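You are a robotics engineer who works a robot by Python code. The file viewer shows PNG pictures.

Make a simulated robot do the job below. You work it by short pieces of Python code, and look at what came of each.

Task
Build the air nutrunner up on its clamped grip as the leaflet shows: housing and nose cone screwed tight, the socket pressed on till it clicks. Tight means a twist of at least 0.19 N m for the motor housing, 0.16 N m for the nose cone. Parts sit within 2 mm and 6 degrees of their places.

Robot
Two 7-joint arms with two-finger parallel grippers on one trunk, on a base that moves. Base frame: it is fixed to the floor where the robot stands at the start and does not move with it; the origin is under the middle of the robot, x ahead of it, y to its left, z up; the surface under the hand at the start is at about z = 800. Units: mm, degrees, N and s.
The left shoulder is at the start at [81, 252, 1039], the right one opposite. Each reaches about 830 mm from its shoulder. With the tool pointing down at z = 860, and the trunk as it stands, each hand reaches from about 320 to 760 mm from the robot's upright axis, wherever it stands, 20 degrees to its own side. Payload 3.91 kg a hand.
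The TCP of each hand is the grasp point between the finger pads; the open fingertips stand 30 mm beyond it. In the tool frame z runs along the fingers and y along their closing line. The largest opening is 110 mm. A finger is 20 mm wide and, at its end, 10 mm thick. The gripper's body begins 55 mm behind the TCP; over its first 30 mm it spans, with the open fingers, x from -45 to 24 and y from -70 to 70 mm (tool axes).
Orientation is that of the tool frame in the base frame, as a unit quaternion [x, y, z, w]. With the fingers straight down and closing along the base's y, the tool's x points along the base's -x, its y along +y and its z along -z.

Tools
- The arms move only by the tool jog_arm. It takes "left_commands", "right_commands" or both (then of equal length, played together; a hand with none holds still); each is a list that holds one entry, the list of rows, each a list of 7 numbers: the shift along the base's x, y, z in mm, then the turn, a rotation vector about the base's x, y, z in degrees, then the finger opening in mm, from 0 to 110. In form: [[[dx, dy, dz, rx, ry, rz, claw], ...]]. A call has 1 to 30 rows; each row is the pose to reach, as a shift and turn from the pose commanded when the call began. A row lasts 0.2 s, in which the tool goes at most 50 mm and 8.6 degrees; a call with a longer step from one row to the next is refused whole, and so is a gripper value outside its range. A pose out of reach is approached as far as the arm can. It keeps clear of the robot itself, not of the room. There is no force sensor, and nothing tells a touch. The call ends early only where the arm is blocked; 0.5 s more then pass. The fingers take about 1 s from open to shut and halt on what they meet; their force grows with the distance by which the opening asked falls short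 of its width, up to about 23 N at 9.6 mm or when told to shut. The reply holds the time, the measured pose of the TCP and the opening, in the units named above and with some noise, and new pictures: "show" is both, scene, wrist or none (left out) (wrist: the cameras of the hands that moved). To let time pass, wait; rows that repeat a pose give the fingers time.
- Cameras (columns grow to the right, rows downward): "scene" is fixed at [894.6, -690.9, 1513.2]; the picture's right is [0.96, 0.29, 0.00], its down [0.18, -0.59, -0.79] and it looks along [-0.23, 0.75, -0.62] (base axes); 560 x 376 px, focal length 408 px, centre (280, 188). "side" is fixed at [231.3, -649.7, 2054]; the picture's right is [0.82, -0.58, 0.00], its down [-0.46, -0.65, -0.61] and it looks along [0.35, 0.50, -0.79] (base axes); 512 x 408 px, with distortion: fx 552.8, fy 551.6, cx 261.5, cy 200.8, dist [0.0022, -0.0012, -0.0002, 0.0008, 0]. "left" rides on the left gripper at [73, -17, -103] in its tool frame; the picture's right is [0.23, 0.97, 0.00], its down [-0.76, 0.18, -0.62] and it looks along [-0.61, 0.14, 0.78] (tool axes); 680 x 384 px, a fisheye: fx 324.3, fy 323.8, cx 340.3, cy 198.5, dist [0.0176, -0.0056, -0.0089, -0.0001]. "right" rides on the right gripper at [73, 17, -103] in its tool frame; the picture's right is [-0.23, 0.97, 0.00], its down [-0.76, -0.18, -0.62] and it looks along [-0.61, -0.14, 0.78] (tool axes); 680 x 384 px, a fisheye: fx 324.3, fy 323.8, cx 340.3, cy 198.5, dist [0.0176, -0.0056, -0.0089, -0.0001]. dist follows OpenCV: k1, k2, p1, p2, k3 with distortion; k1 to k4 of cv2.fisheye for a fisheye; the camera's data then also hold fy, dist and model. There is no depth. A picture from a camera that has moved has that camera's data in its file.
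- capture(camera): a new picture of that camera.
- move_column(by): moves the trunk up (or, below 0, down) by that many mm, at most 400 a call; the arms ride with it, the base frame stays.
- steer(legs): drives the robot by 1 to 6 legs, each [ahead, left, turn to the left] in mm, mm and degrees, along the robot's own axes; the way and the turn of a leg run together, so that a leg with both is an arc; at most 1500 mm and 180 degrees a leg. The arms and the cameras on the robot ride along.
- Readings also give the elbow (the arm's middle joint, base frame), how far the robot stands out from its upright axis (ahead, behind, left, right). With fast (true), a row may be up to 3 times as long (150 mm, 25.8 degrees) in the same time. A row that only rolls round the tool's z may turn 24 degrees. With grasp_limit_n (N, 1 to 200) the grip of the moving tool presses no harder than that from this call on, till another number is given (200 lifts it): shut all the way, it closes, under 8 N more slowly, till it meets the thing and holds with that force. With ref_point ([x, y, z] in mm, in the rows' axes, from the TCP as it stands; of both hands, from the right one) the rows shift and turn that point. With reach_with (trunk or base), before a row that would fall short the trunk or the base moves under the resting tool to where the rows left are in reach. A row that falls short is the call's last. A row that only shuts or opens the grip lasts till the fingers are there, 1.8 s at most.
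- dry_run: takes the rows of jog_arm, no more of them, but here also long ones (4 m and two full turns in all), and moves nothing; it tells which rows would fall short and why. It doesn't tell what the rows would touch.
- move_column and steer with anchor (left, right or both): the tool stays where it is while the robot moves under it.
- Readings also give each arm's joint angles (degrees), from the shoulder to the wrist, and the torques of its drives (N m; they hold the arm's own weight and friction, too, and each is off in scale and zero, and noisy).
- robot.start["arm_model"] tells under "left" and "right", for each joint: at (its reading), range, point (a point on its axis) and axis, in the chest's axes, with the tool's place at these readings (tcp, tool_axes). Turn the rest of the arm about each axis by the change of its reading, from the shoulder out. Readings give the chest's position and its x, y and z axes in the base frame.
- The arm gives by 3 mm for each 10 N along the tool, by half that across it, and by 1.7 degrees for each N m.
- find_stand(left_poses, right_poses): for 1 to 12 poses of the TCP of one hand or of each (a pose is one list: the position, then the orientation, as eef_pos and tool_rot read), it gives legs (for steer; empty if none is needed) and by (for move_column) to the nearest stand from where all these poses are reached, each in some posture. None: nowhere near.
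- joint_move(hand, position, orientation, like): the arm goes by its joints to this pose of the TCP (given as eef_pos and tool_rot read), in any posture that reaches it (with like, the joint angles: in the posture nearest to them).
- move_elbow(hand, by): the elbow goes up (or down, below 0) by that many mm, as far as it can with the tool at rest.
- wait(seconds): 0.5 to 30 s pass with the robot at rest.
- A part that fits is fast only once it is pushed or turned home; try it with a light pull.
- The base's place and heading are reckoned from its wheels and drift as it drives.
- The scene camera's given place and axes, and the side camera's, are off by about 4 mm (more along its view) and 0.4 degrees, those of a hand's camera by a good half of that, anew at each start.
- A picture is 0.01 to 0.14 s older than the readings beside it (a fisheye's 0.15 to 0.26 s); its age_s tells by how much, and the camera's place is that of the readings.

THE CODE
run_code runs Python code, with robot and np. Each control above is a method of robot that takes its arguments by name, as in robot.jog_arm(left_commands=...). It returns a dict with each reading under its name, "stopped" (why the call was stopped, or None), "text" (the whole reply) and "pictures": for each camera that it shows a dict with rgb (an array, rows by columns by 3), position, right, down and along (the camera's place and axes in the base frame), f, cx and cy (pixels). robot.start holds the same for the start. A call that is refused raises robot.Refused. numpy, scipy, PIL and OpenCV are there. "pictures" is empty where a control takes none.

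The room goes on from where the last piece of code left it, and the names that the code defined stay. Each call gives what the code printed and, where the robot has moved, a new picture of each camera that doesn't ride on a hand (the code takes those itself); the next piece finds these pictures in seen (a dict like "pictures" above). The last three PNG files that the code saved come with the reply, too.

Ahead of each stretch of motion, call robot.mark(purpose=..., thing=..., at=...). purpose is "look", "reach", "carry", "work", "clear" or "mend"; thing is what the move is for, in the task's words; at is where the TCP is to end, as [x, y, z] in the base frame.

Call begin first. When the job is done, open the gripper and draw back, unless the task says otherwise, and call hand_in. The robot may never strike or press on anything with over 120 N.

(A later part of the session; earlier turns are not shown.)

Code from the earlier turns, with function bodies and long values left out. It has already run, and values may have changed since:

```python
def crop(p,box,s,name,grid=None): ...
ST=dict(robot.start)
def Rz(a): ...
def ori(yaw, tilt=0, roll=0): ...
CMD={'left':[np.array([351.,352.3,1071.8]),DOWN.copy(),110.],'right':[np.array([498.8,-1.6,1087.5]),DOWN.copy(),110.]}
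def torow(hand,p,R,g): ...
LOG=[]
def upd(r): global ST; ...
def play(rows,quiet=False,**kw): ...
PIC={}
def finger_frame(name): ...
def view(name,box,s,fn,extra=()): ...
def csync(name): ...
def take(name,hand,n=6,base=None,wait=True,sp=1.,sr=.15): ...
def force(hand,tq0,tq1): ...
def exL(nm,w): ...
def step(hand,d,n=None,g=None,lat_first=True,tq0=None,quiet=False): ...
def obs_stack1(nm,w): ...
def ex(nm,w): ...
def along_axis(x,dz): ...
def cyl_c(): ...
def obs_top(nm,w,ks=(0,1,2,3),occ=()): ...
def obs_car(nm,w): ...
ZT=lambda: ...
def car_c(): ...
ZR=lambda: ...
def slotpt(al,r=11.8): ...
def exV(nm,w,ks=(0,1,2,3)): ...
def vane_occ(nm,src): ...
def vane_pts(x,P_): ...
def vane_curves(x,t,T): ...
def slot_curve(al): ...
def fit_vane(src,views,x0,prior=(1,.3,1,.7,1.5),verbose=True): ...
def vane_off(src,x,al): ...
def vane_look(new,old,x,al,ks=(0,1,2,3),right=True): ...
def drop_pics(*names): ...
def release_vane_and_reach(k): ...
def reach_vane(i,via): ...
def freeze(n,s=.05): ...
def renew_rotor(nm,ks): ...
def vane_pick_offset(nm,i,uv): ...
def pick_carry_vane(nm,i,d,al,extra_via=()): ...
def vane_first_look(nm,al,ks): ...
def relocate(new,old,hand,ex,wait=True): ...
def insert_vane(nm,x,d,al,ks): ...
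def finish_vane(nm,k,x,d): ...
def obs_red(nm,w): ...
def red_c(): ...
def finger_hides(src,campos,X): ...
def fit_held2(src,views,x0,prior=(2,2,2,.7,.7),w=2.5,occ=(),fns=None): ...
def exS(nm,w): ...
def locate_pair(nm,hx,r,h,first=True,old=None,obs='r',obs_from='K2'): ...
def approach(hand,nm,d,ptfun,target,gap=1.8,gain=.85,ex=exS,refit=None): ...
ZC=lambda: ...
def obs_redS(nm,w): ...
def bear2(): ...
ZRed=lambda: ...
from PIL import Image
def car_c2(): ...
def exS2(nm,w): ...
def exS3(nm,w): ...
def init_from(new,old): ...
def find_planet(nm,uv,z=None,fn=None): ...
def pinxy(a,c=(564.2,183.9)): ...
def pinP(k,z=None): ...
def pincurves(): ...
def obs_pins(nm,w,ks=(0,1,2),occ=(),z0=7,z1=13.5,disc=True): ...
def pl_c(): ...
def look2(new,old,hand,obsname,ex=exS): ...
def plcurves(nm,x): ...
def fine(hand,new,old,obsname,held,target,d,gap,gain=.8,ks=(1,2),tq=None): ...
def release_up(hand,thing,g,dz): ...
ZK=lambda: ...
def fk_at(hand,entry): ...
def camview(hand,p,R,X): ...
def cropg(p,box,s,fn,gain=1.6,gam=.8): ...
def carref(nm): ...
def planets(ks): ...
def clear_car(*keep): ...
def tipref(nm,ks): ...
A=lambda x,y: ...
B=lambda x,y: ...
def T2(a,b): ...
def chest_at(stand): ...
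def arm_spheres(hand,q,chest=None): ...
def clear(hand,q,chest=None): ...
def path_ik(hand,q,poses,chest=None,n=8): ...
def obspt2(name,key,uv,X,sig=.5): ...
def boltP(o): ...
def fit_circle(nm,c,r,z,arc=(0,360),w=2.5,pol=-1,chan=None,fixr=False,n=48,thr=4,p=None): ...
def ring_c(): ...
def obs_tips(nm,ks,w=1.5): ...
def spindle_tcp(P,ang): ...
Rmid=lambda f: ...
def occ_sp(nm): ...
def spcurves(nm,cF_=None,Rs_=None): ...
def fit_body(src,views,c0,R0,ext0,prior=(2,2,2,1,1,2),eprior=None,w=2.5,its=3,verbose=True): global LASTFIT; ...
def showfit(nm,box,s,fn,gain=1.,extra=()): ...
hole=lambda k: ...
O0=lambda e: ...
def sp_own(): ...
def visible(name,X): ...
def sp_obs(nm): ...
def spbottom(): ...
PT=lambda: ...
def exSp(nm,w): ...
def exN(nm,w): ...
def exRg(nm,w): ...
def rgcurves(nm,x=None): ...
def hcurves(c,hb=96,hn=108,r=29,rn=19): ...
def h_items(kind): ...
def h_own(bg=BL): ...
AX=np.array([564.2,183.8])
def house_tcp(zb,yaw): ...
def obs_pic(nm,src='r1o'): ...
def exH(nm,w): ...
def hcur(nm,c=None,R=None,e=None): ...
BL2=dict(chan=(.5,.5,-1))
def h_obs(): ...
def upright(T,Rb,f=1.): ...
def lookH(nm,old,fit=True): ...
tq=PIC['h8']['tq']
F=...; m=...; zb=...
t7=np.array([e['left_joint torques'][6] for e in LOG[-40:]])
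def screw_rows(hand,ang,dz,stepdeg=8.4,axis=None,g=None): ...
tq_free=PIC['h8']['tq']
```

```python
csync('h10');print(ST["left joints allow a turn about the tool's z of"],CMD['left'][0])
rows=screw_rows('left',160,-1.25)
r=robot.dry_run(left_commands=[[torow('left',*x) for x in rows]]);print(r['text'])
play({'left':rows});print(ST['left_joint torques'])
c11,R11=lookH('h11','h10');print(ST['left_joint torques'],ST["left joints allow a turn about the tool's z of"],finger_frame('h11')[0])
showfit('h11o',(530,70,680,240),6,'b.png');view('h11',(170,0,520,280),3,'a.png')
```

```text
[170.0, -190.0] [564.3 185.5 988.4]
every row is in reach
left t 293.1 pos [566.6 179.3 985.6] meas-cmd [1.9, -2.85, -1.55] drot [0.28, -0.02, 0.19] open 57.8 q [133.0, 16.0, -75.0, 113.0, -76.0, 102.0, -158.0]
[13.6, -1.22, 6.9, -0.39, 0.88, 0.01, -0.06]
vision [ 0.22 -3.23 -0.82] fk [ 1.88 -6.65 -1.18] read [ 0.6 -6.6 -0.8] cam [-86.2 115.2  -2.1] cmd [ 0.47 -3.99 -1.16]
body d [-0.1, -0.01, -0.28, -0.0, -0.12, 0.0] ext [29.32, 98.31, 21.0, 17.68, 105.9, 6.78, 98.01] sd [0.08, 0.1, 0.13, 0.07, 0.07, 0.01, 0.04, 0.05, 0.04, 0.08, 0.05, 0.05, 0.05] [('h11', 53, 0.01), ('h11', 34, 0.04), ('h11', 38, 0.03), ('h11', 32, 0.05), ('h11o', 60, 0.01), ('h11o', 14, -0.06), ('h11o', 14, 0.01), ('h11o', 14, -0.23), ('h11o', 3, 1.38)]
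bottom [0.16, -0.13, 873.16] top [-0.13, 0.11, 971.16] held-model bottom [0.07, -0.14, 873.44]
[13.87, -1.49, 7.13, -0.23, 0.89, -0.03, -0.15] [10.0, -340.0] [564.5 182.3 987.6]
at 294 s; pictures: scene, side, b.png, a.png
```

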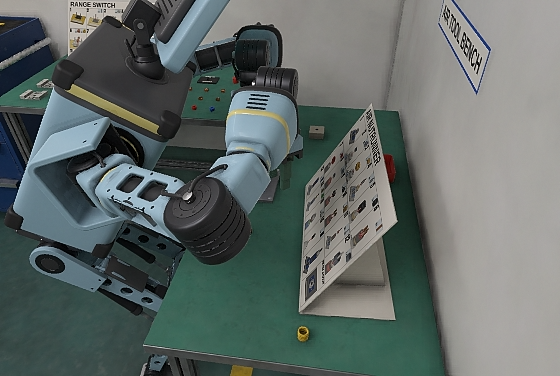

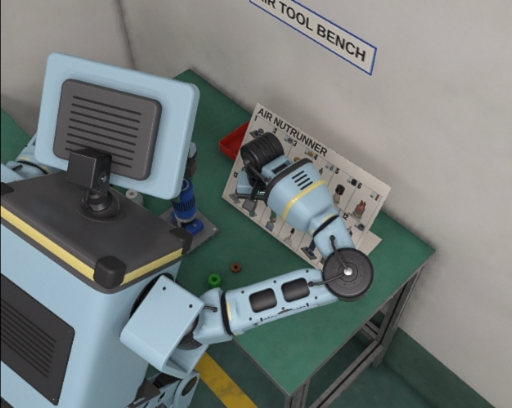

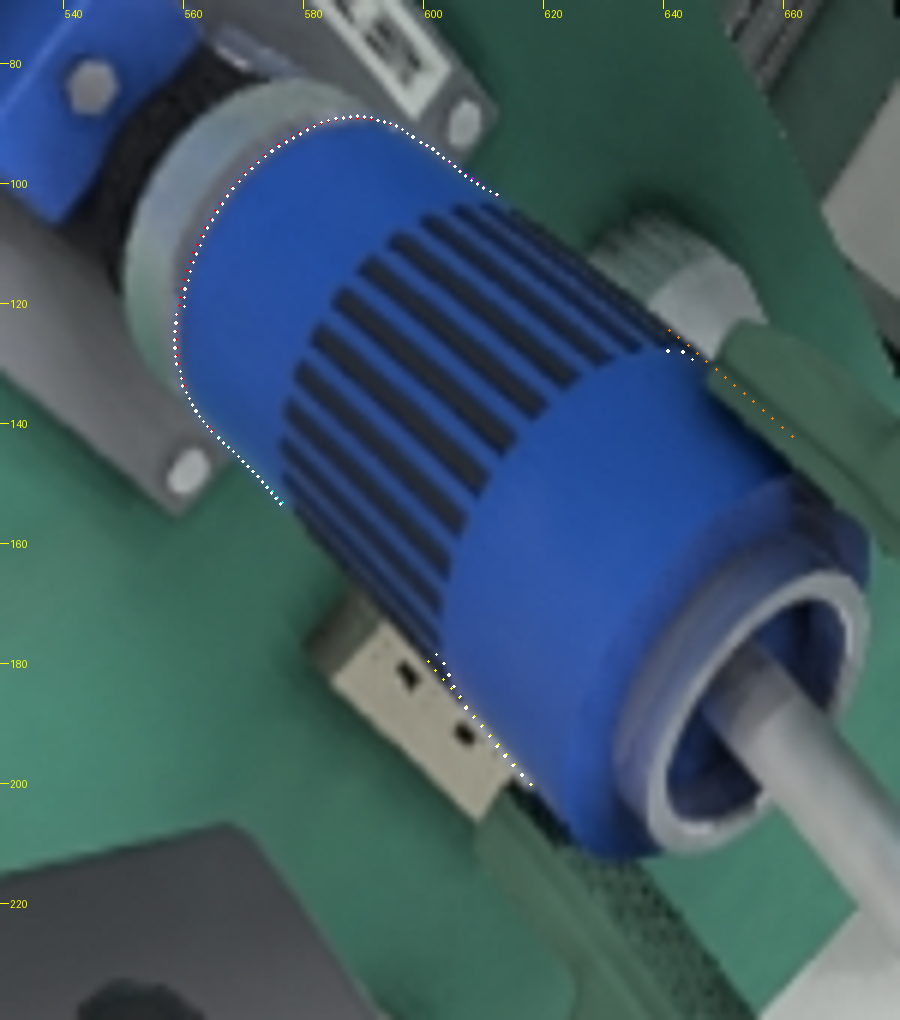

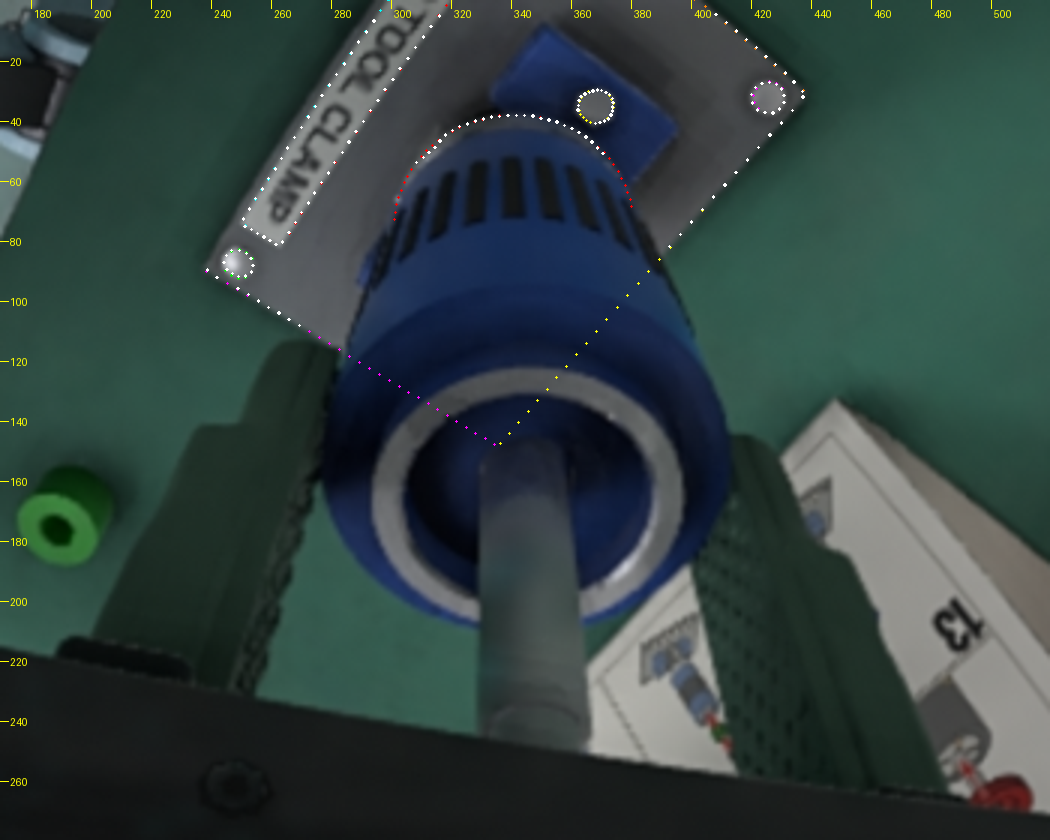

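```python
def hz(nm,z0=873.5,verbose=False,free=.3):
    it=[('c',O0,lambda e:e[0],(-70,70),BL2),('c',lambda e:(0,0,e[4]),lambda e:e[3],(-100,100),dict(chan=(1,0,0))),('c',lambda e:(0,0,e[4]),lambda e:e[2],(-100,100),dict(chan=(-1,0,0))),('s',lambda e:e[0],3,22,1,BL2),('s',lambda e:e[0],3,22,-1,BL2)]
    c,R,e=fit_body(None,{nm:it},np.r_[AX,z0],np.eye(3),eH,eprior=[.01]*7,prior=(free,free,5,.1,.1,.01),verbose=verbose);return c-np.r_[AX,0]
eH=np.array([29.3,98.3,21.0,17.4,105.9,6.8,98.])
for nm in('h9o','h10o','h11o'): print(nm,hz(nm,verbose=True).round(2).tolist(),hz(nm,free=.01).round(2).tolist())
showfit('h11o',(530,70,680,240),6,'b.png')
a=PIC['h10o']['rgb'].astype(int);b=PIC['h11o']['rgb'].astype(int);c=PIC['h9o']['rgb'].astype(int)
im=np.hstack([np.clip(128+2*(a-c),0,255)[70:240,530:680],np.clip(128+2*(b-a),0,255)[70:240,530:680]]).astype(np.uint8)
Image.fromarray(im).resize((1200,680),Image.BICUBIC).save('a.png')
```

```text
body d [-0.11, -0.03, 1.03, -0.74, -0.32, 0.0] ext [29.3, 98.3, 21.0, 17.4, 105.9, 6.8, 98.0] sd [0.1, 0.24, 0.42, 0.27, 0.1, 0.01, 0.01, 0.01, 0.01, 0.01, 0.01, 0.01, 0.01] [('h9o', 57, -0.15), ('h9o', 48, -0.1), ('h9o', 58, 0.12), ('h9o', 14, -0.03), ('h9o', 14, -0.02)]
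h9o [-0.11, -0.03, 874.53] [-0.0, -0.0, 874.43]
body d [-0.11, -0.31, -0.08, -0.96, -0.34, 0.0] ext [29.3, 98.3, 21.0, 17.4, 105.9, 6.8, 98.0] sd [0.13, 0.43, 0.62, 0.31, 0.11, 0.01, 0.01, 0.01, 0.01, 0.01, 0.01, 0.01, 0.01] [('h10o', 57, -0.07), ('h10o', 48, -0.05), ('h10o', 58, 0.08), ('h10o', 14, -0.06), ('h10o', 14, -0.09)]
h10o [-0.11, -0.31, 873.42] [-0.0, -0.0, 873.04]
body d [0.18, -0.04, -0.59, -1.08, -0.41, 0.0] ext [29.3, 98.3, 21.0, 17.4, 105.9, 6.8, 98.0] sd [0.11, 0.26, 0.43, 0.26, 0.1, 0.01, 0.01, 0.01, 0.01, 0.01, 0.01, 0.01, 0.01] [('h11o', 57, 0.0), ('h11o', 48, -0.12), ('h11o', 58, 0.08), ('h11o', 14, -0.07), ('h11o', 14, -0.08)]
h11o [0.18, -0.04, 872.91] [0.0, 0.0, 872.82]
at 294 s; pictures: b.png, a.png
```

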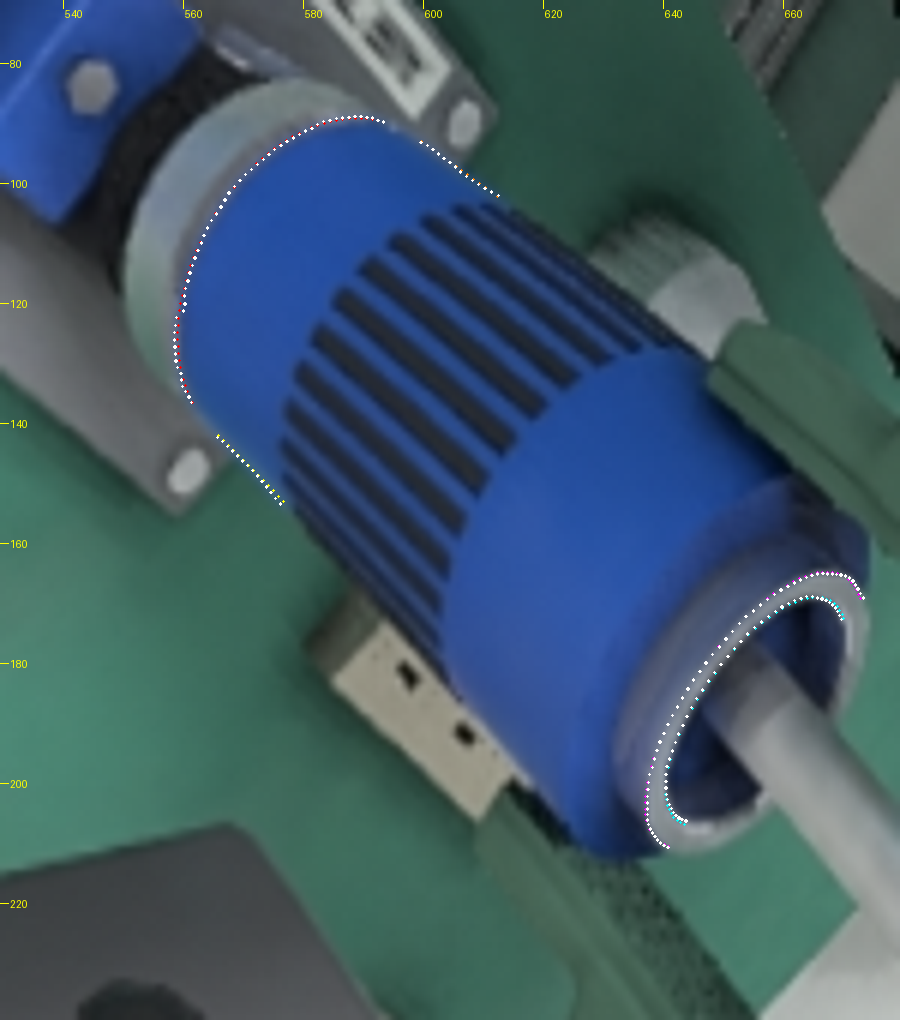

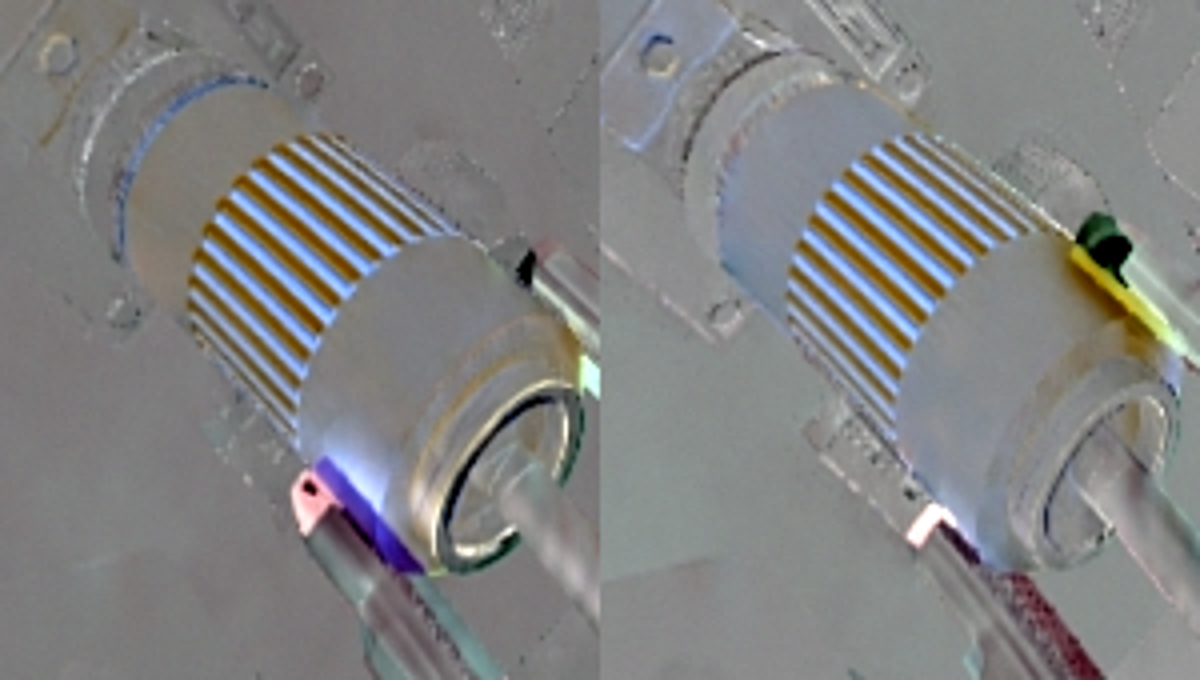

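```python
c,Rc,g0=CMD['left']
play({'left':[(c,Rc,62),(c,Rc,76)]},quiet=True)
relocate('h12','h11','left',exH);obs_pic('h12o');print('free height',hz('h12o').round(2).tolist(),hz('h12o',free=.01).round(2).tolist())
t,T=finger_frame('h12');print(t,np.degrees(T[:2,2]),PIC['h12']['read'][0],PIC['h12']['fk'][0])
for nm in ['h3','h4','h5','h6','h7','h8','h9','h10','h11','h12','r1','r2','r3','r4']:
    t_,T_=finger_frame(nm);print(nm,(PIC[nm]['fk'][0]-t_).round(1),(PIC[nm]['read'][0]-t_).round(1),round(np.degrees(np.arctan2(-T_[1,0],-T_[0,0]))))
```

```text
vision [-1.92 -0.23 -2.83] fk [-2.19  0.54 -2.71] read [-3.   1.5 -2.4] cam [-1.8  0.4 -2.5] cmd [0. 0. 0.]
free height [0.4, -0.05, 872.83] [0.0, 0.0, 872.71]
[562.6 182.1 984.7] [0.6 0.2] [563.6 180.8 983.2] [564.8 180.3 983.1]
h3 [ 1.3 -1.2 -2. ] [ 1.3 -3.3 -2.4] -98
h4 [ 1.6 -1.  -1.6] [ 0.7 -2.9 -1.2] -98
h5 [ 1.3 -0.7 -2.6] [ 1.8 -1.9 -1.2] -98
h6 [ 1.5 -1.2 -1.6] [ 1.8 -2.4 -1.1] -98
h7 [ 1.9 -0.8 -1.7] [ 1.9 -1.7 -2.6] -98
h8 [ 1.1 -1.2 -2.1] [ 0.3 -2.1 -1.6] -98
h9 [ 1.7 -0.5 -2.2] [ 1.7 -1.5 -2.8] -98
h10 [ 0.8  0.9 -1.4] [ 1.7  0.4 -2. ] 102
h11 [ 2.5 -2.5 -1.7] [ 2.1 -3.  -2. ] -58
h12 [ 2.2 -1.8 -1.6] [ 1.  -1.3 -1.5] -58
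r1 [ 2.8 -2.2 -3.2] [ 3.  -1.  -3.5] -22
r2 [ 1.9 -2.2 -2.7] [ 3.2 -1.1 -2.6] -22
r3 [ 1.8 -2.  -2.9] [ 2.6 -0.4 -1.9] -22
r4 [ 2.1 -2.5 -2.5] [ 1.9 -2.4 -3.1] -22
at 295 s; pictures: scene, side
```

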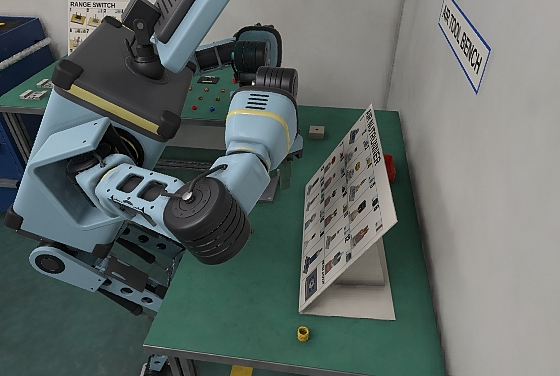

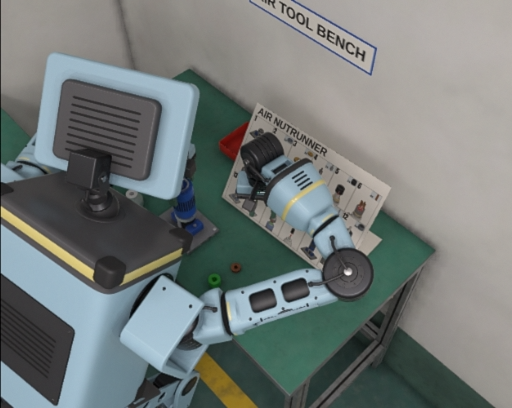

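```python
def roll_rows(hand,ang,stepdeg=23.5,start=None,g=None):
    c,R,g0=start or CMD[hand];n=int(np.ceil(abs(ang)/stepdeg))
    return [(c,R@Rz(ang*(i+1)/n),g0 if g is None else g) for i in range(n)]
csync('h12');yw=lambda T:np.degrees(np.arctan2(-T[1,0],-T[0,0]))
R_=ori(yw(CMD['left'][1])+5);p_=np.r_[AX,987.]-R_@[-.5,0,0]
rows=[(p_,R_,76)];rows+=roll_rows('left',-318,start=rows[0])
r=robot.dry_run(left_commands=[[torow('left',*x) for x in rows]]);print(r['text'])
try: play({'left':rows})
except robot.Refused as e: print('refused',e)
relocate('h13','h12','left',lambda nm,w:(PIC[nm].__setitem__('occ',[(AX,31,873,973)]),exS(nm,w)))
t,T=finger_frame('h13');print(t,np.degrees(T[:2,2]),yw(T),ST["left joints allow a turn about the tool's z of"])
view('h13',(170,0,520,280),3,'a.png')
```

```text
left hand would fall short: row 9, 10, 11, 12, 13, 14, 15 (row 9: joint 6, 7 at its end (1 is at the shoulder); short by 1.0 mm and 157.0 degrees; another posture of the arm reaches the last pose; with reach_with the robot looks for a place from which the rows are in reach)
left t 298.5 pos [566.7 182.4 985.8] meas-cmd [2.8, -1.8, -1.2] drot [-0.18, -0.48, 0.34] open 76.4 q [163.0, 16.0, -106.0, 113.0, -55.0, 73.0, 151.0]
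vision [3.12 2.55 3.1 ] fk [1.26 2.48 3.01] read [3.1 1.6 2.5] cam [45.8 24.9  3.4] cmd [-0.8   2.05 -0.15]
[565.7 184.6 987.8] [0.1 0.3] -94.99972856617919 [330.0, -20.0]
at 299 s; pictures: scene, side, a.png
```

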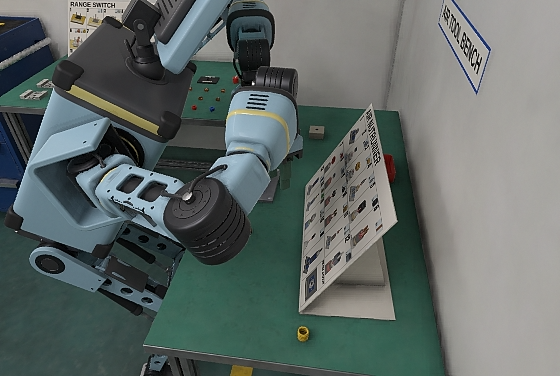

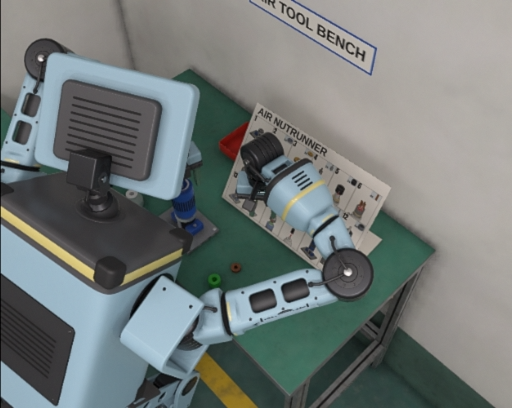

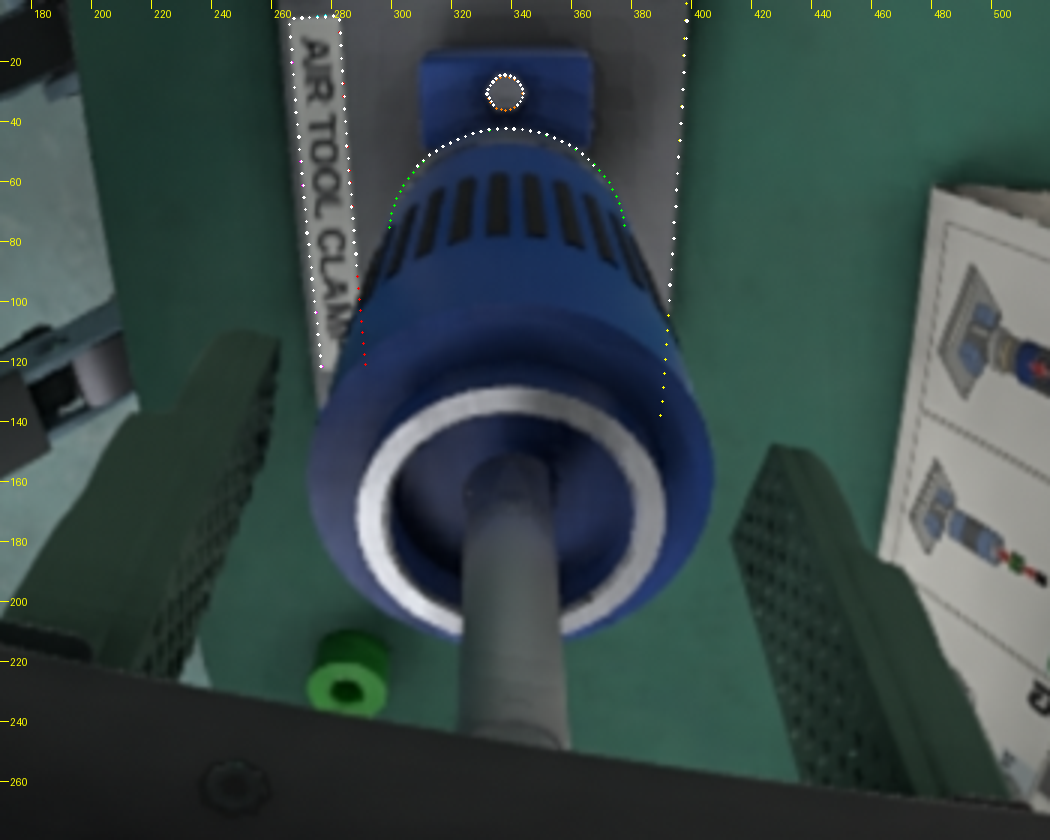

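```python
def stroke(hand,shift,gclose,ang,lim,stepdeg=20,pre=-.9):
    c,R,g0=CMD[hand];c1=c+np.array(shift,float)
    play({hand:[(c1,R,(g0+gclose)/2+3),(c1,R,gclose)]},quiet=True,grasp_limit_n=lim)
    rows=[(c1+[0,0,pre],R@Rz(8),gclose)];rows+=roll_rows(hand,ang-8,stepdeg,start=rows[0])
    play({hand:rows});print('torques',ST[hand+'_joint torques'],ST[hand+" joints allow a turn about the tool's z of"])
stroke('left',[-1.0,-.3,-.5],45,320,12)
obs_pic('h14o');print('height',hz('h14o',872).round(2).tolist(),hz('h14o',872,free=.01).round(2).tolist())
relocate('h14','h13','left',lambda nm,w:(PIC[nm].__setitem__('occ',[(AX,31,873,973)]),exS(nm,w)));print(finger_frame('h14')[0],ST['left_joint torques'])
obs_pic('h14o');print('height',hz('h14o',872).round(2).tolist(),hz('h14o',872,free=.01).round(2).tolist())
view('h14',(170,0,520,280),3,'a.png');showfit('h14o',(530,70,680,240),6,'b.png')
```

```text
left t 304.7 pos [565.7 181.8 984.4] meas-cmd [2.8, -2.1, -1.2] drot [0.1, -0.05, 0.2] open 58.2 q [135.0, 16.0, -78.0, 113.0, -74.0, 100.0, -157.0]
torques [17.85, 0.55, 10.16, -2.89, -0.07, 0.17, -0.02] [20.0, -340.0]
height [0.38, 0.03, 871.78] [0.0, 0.0, 871.73]
vision [-2.52  0.1  -2.21] fk [-1.38 -0.18 -2.66] read [-1.  -0.6 -1.3] cam [-46.8 -24.6  -0.3] cmd [-1.  -0.3 -1.4]
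[563.2 184.7 985.6] [17.46, 0.99, 10.16, -3.12, -0.13, 0.2, 0.01]
height [0.32, 0.12, 871.77] [0.0, 0.0, 871.87]
at 305 s; pictures: scene, side, a.png, b.png
```

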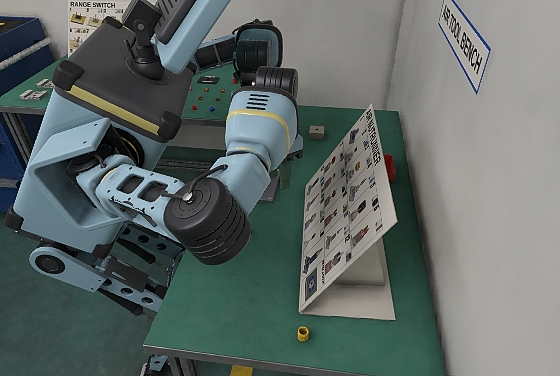

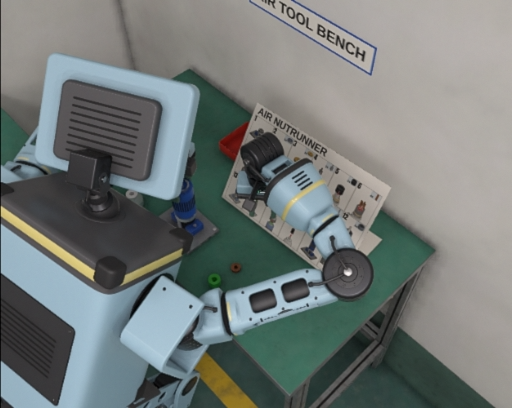

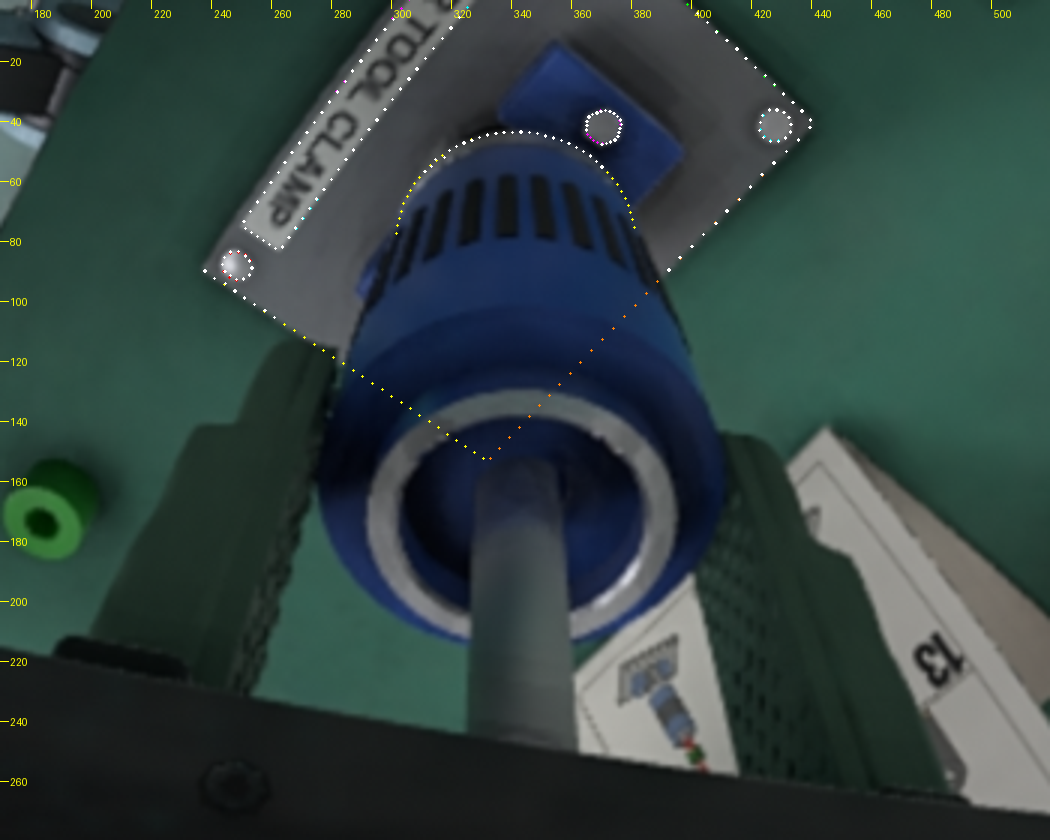

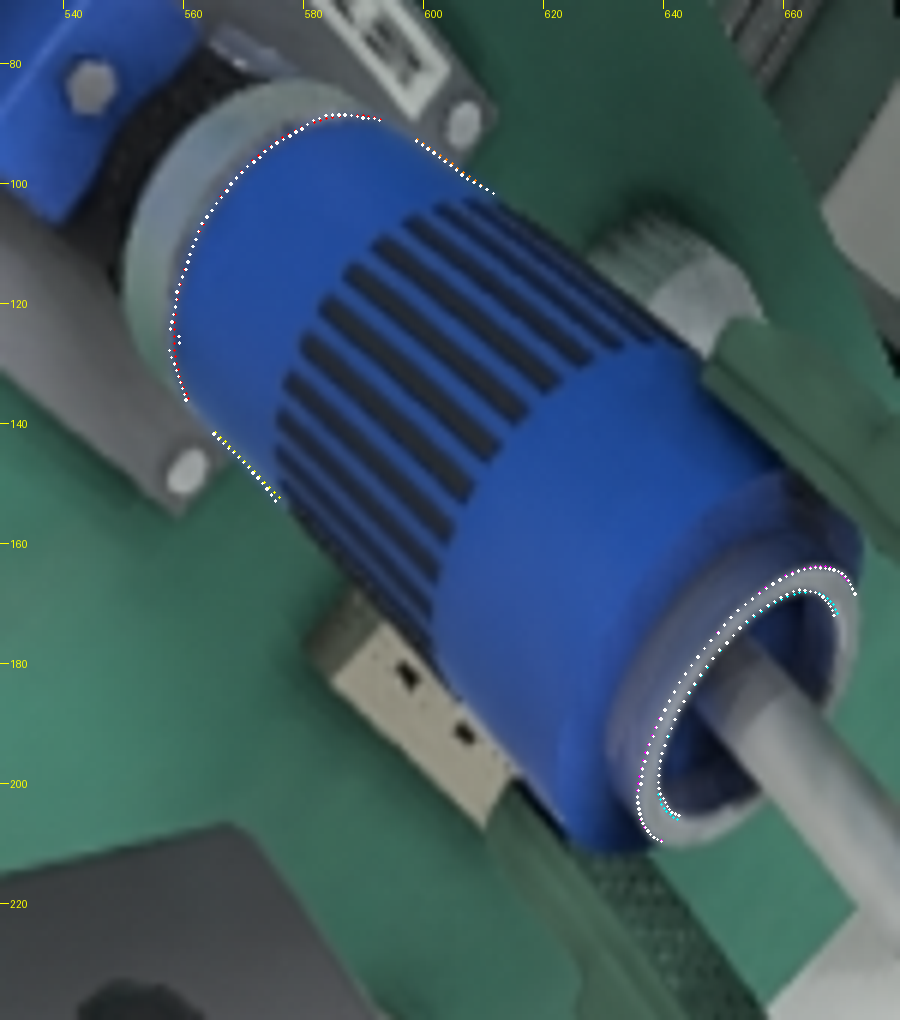

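```python
def windback(hand,gopen,ang,up=.9,lim=None):
    c,R,g0=CMD[hand];w=ST[hand+'_opening']
    rows=[(c,R,w+8),(c+[0,0,up],R@Rz(-8),gopen)];rows+=roll_rows(hand,-(ang-8),start=rows[-1])
    play({hand:rows},quiet=True)
def stroke(hand,gclose,angs,lim,stepdeg=20,pre=-.9,stop=None,base=-.1):
    c,R,g0=CMD[hand]
    play({hand:[(c,R,gclose)]},quiet=True,grasp_limit_n=lim);print('grip',ST[hand+'_opening'],'t7',ST[hand+'_joint torques'][6])
    done=0
    for i,a in enumerate(angs):
        if i==0: rows=[(c+[0,0,pre],R@Rz(8),gclose)];rows+=roll_rows(hand,a-8,stepdeg,start=rows[0])
        else: rows=roll_rows(hand,a,stepdeg)
        play({hand:rows},quiet=True);done+=a;t7=ST[hand+'_joint torques'][6];print(done,'t7',t7,'q7',ST[hand+'_joint angles'][6])
        if stop and abs(t7-base)>stop: break
    return done
windback('left',74,320)
stroke('left',45,[320],12)
upd(robot.wait(seconds=.5));obs_pic('h15o');print('height',hz('h15o',870.5).round(2).tolist(),hz('h15o',870.5,free=.01).round(2).tolist(),ST['left_joint torques'])
showfit('h15o',(530,70,680,240),6,'b.png')
```

```text
grip 58.6 t7 -0.07
320 t7 -0.03 q7 -155.6
height [0.37, 0.07, 871.53] [0.0, 0.0, 871.26] [16.74, 1.13, 9.1, -2.8, -0.01, 0.22, -0.05]
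at 316 s; pictures: scene, side, b.png
```

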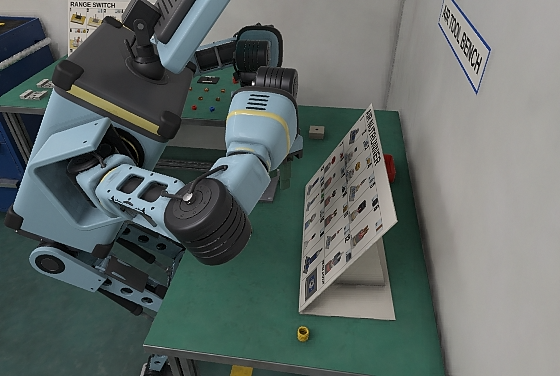

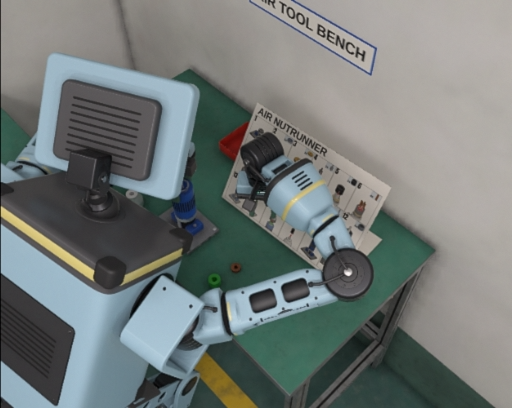

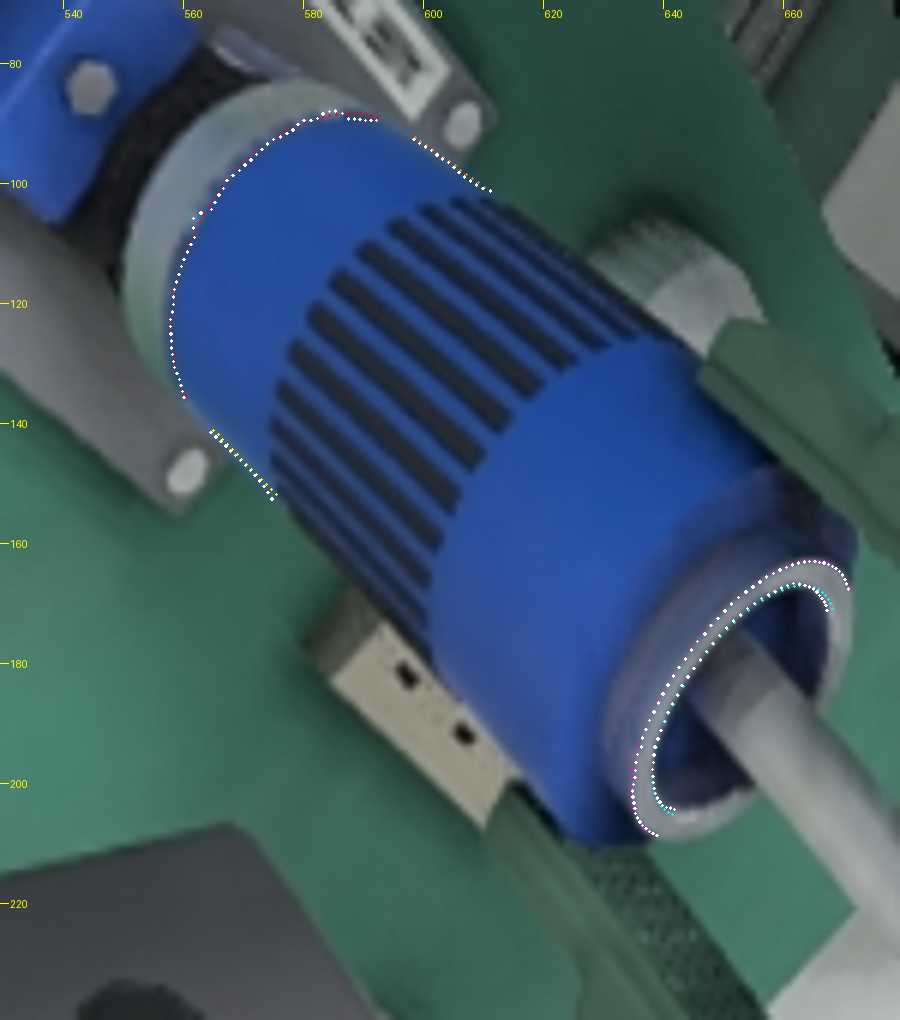

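```python
def hz2(nm,z0):
    it=[('c',lambda e:(0,0,e[4]),lambda e:e[3],(-100,100),dict(chan=(1,0,0))),('c',lambda e:(0,0,e[4]),lambda e:e[2],(-100,100),dict(chan=(-1,0,0)))]
    c,R,e=fit_body(None,{nm:it},np.r_[AX,z0],np.eye(3),eH,eprior=[1e-3]*7,prior=(1e-3,1e-3,5,1e-3,1e-3,1e-3),verbose=False,w=2);return round(c[2],2)
print([hz2(n,z) for n,z in [('h9o',875),('h10o',874),('h11o',873.5),('h12o',873.5),('h14o',872),('h15o',871)]])
showfit('h15o',(610,140,680,230),10,'b.png')
```

```text
[np.float64(875.54), np.float64(874.59), np.float64(874.36), np.float64(874.15), np.float64(872.95), np.float64(871.62)]
at 316 s; pictures: b.png
```

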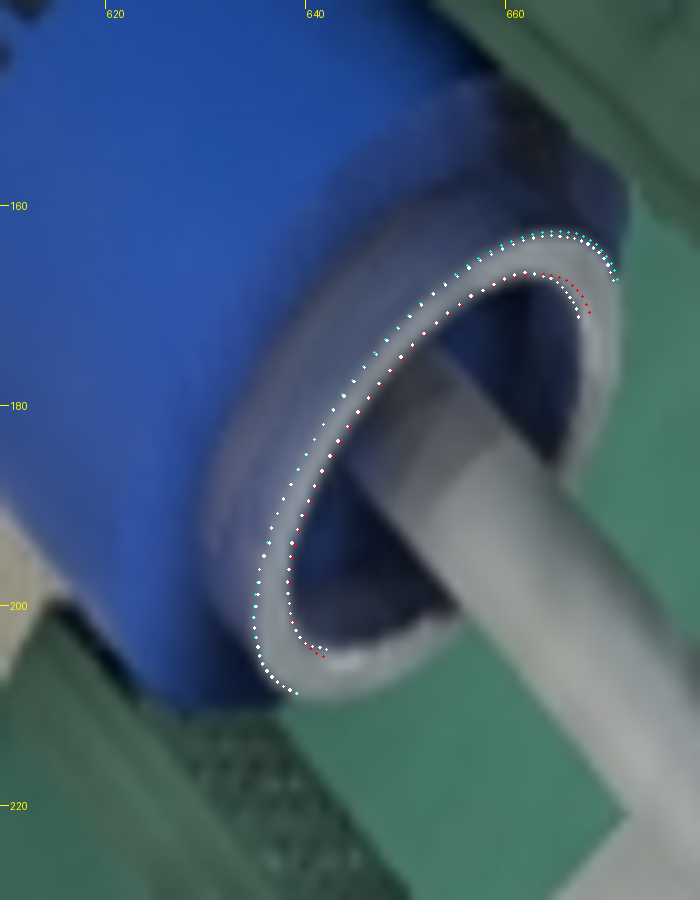

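```python
windback('left',74,320,up=.5)
stroke('left',45,[200,120],12,stop=.2,base=-.07)
upd(robot.wait(seconds=.5));obs_pic('h16o');print('height',hz2('h16o',870.3),ST['left_joint torques'])
crop(PIC['h16o'],(530,70,680,240),6,'b.png')
```

```text
grip 57.6 t7 -0.15
200 t7 -0.09 q7 -36.4
320 t7 -0.16 q7 -155.9
height 870.0 [15.45, -0.62, 8.51, -2.08, 0.02, -0.43, -0.13]
at 326 s; pictures: scene, side, b.png
```

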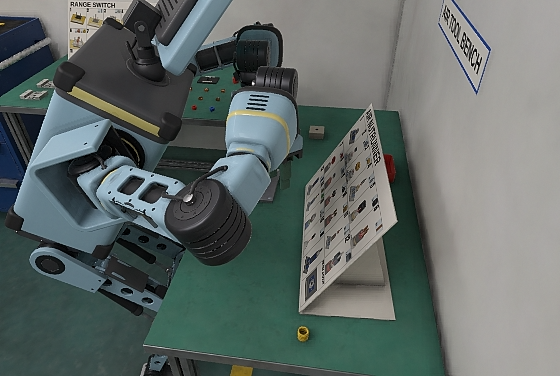

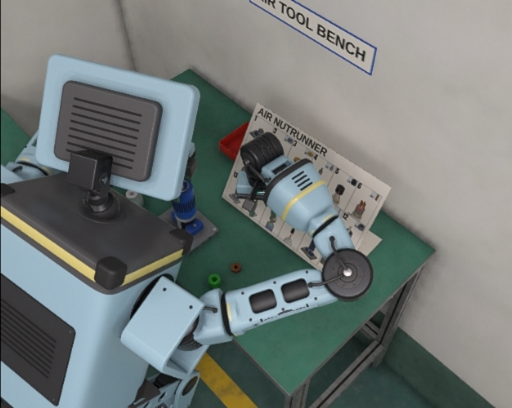

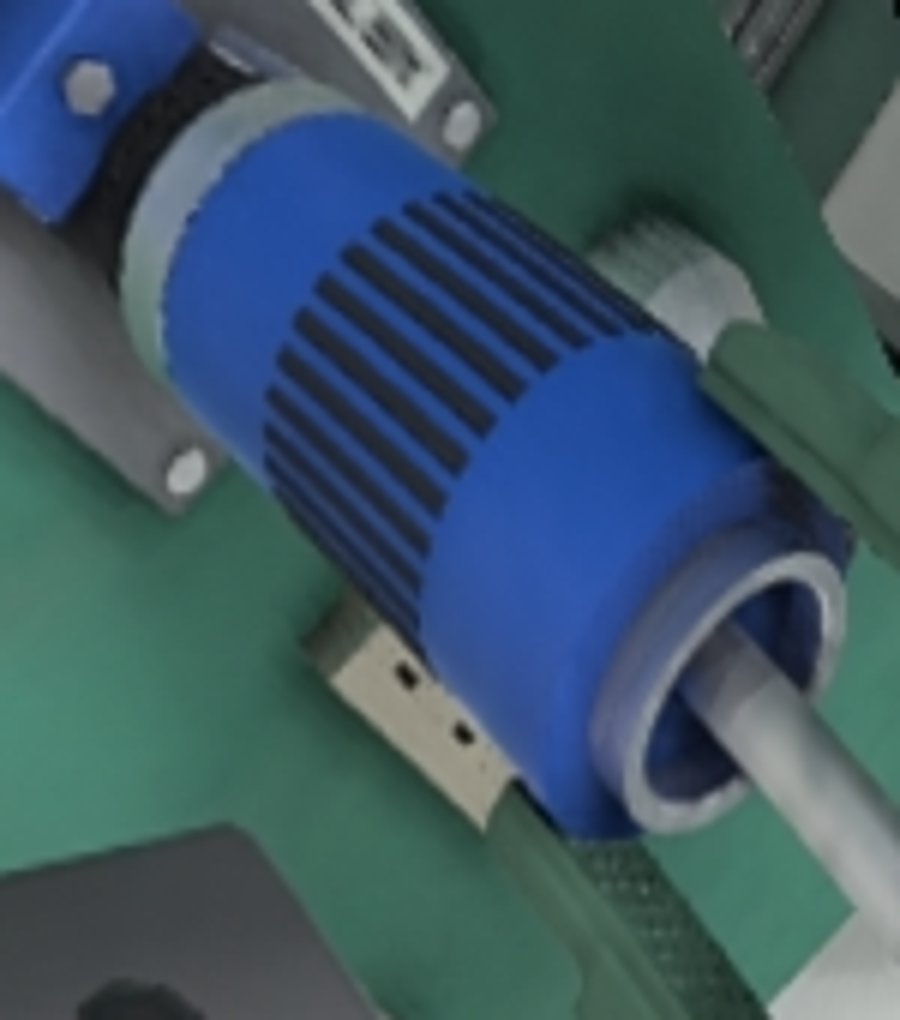

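```python
windback('left',74,320,up=.5)
done=stroke('left',45,[80,60,45,45,45,45],12,stepdeg=15,stop=.17,base=-.08)
take('h17','left');obs_pic('h17o');print('height',hz2('h17o',869),ST['left_joint torques'],done)
crop(PIC['h17o'],(530,70,680,240),6,'b.png');crop(cropg(PIC['h17'],None,None,None,1.4),(255,15,435,230),4,'a.png')
```

```text
grip 58.6 t7 -0.07
80 t7 -0.2 q7 79.5
140 t7 -0.3 q7 21.9
height 869.35 [15.42, -0.47, 8.97, -2.92, -0.12, -0.53, -0.26] 140
at 335 s; pictures: scene, side, b.png, a.png
```

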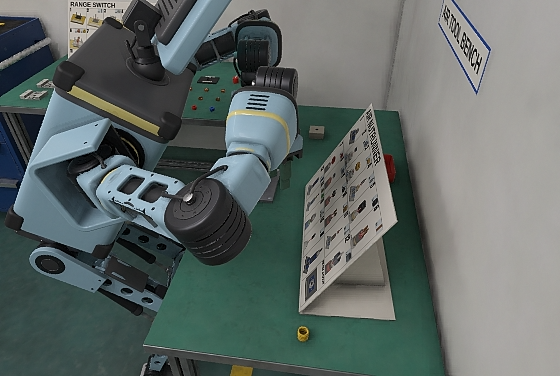

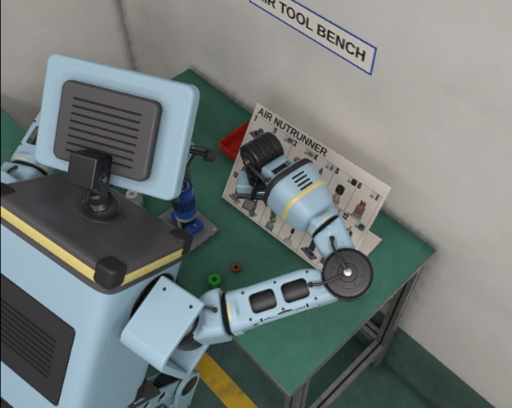

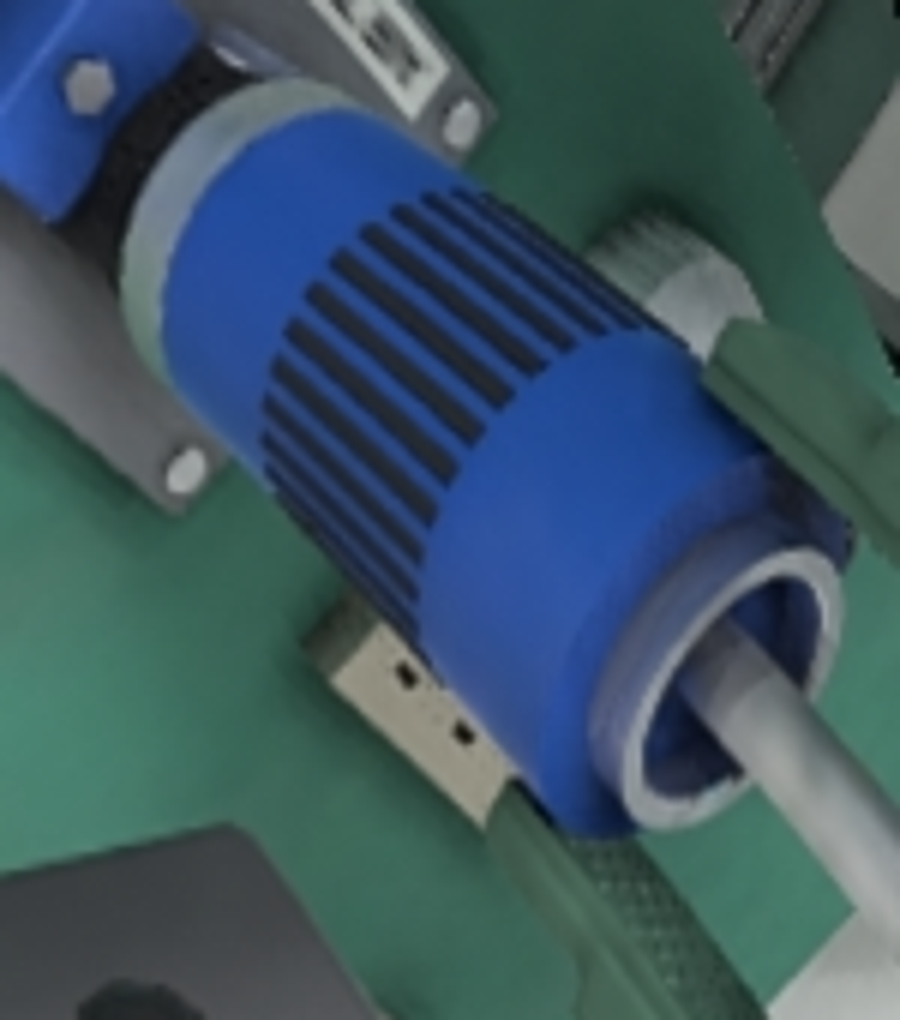

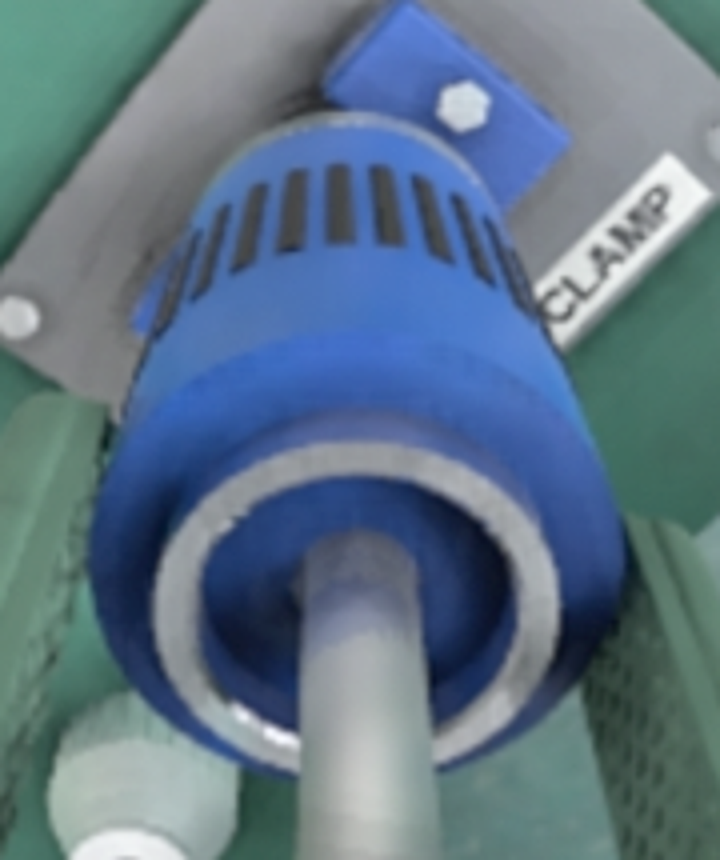

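```python
def ribphase(p):
    row=p['rgb'][62:70,310:375].astype(float).mean(0)[:,2];return row
ref=ribphase(PIC['h17'])
def slip(p):
    b=ribphase(p);xs=np.arange(len(ref));best=min(((np.std(np.interp(xs[8:-8]+s,xs,b)-ref[8:-8]),s) for s in np.arange(-5.5,5.6,.1)));return round(best[1],1)
for i in range(5):
    play({'left':roll_rows('left',20,10)},quiet=True);t7a=ST['left_joint torques'][6];take('h18','left');t7=(t7a+ST['left_joint torques'][6])/2
    s=slip(PIC['h18']);print(i,'t7',t7a,ST['left_joint torques'][6],'rib shift px',s,'q7',ST['left_joint angles'][6])
    if t7<-.5 or abs(s)>1.5: break
obs_pic('h18o');print('height',hz2('h18o',869))
crop(PIC['h18o'],(530,70,680,240),6,'b.png');crop(cropg(PIC['h18'],None,None,None,1.4),(255,15,435,230),4,'a.png')
```

```text
0 t7 -0.32 -0.27 rib shift px 3.5 q7 3.2
height 869.58
at 336 s; pictures: scene, side, b.png, a.png
```

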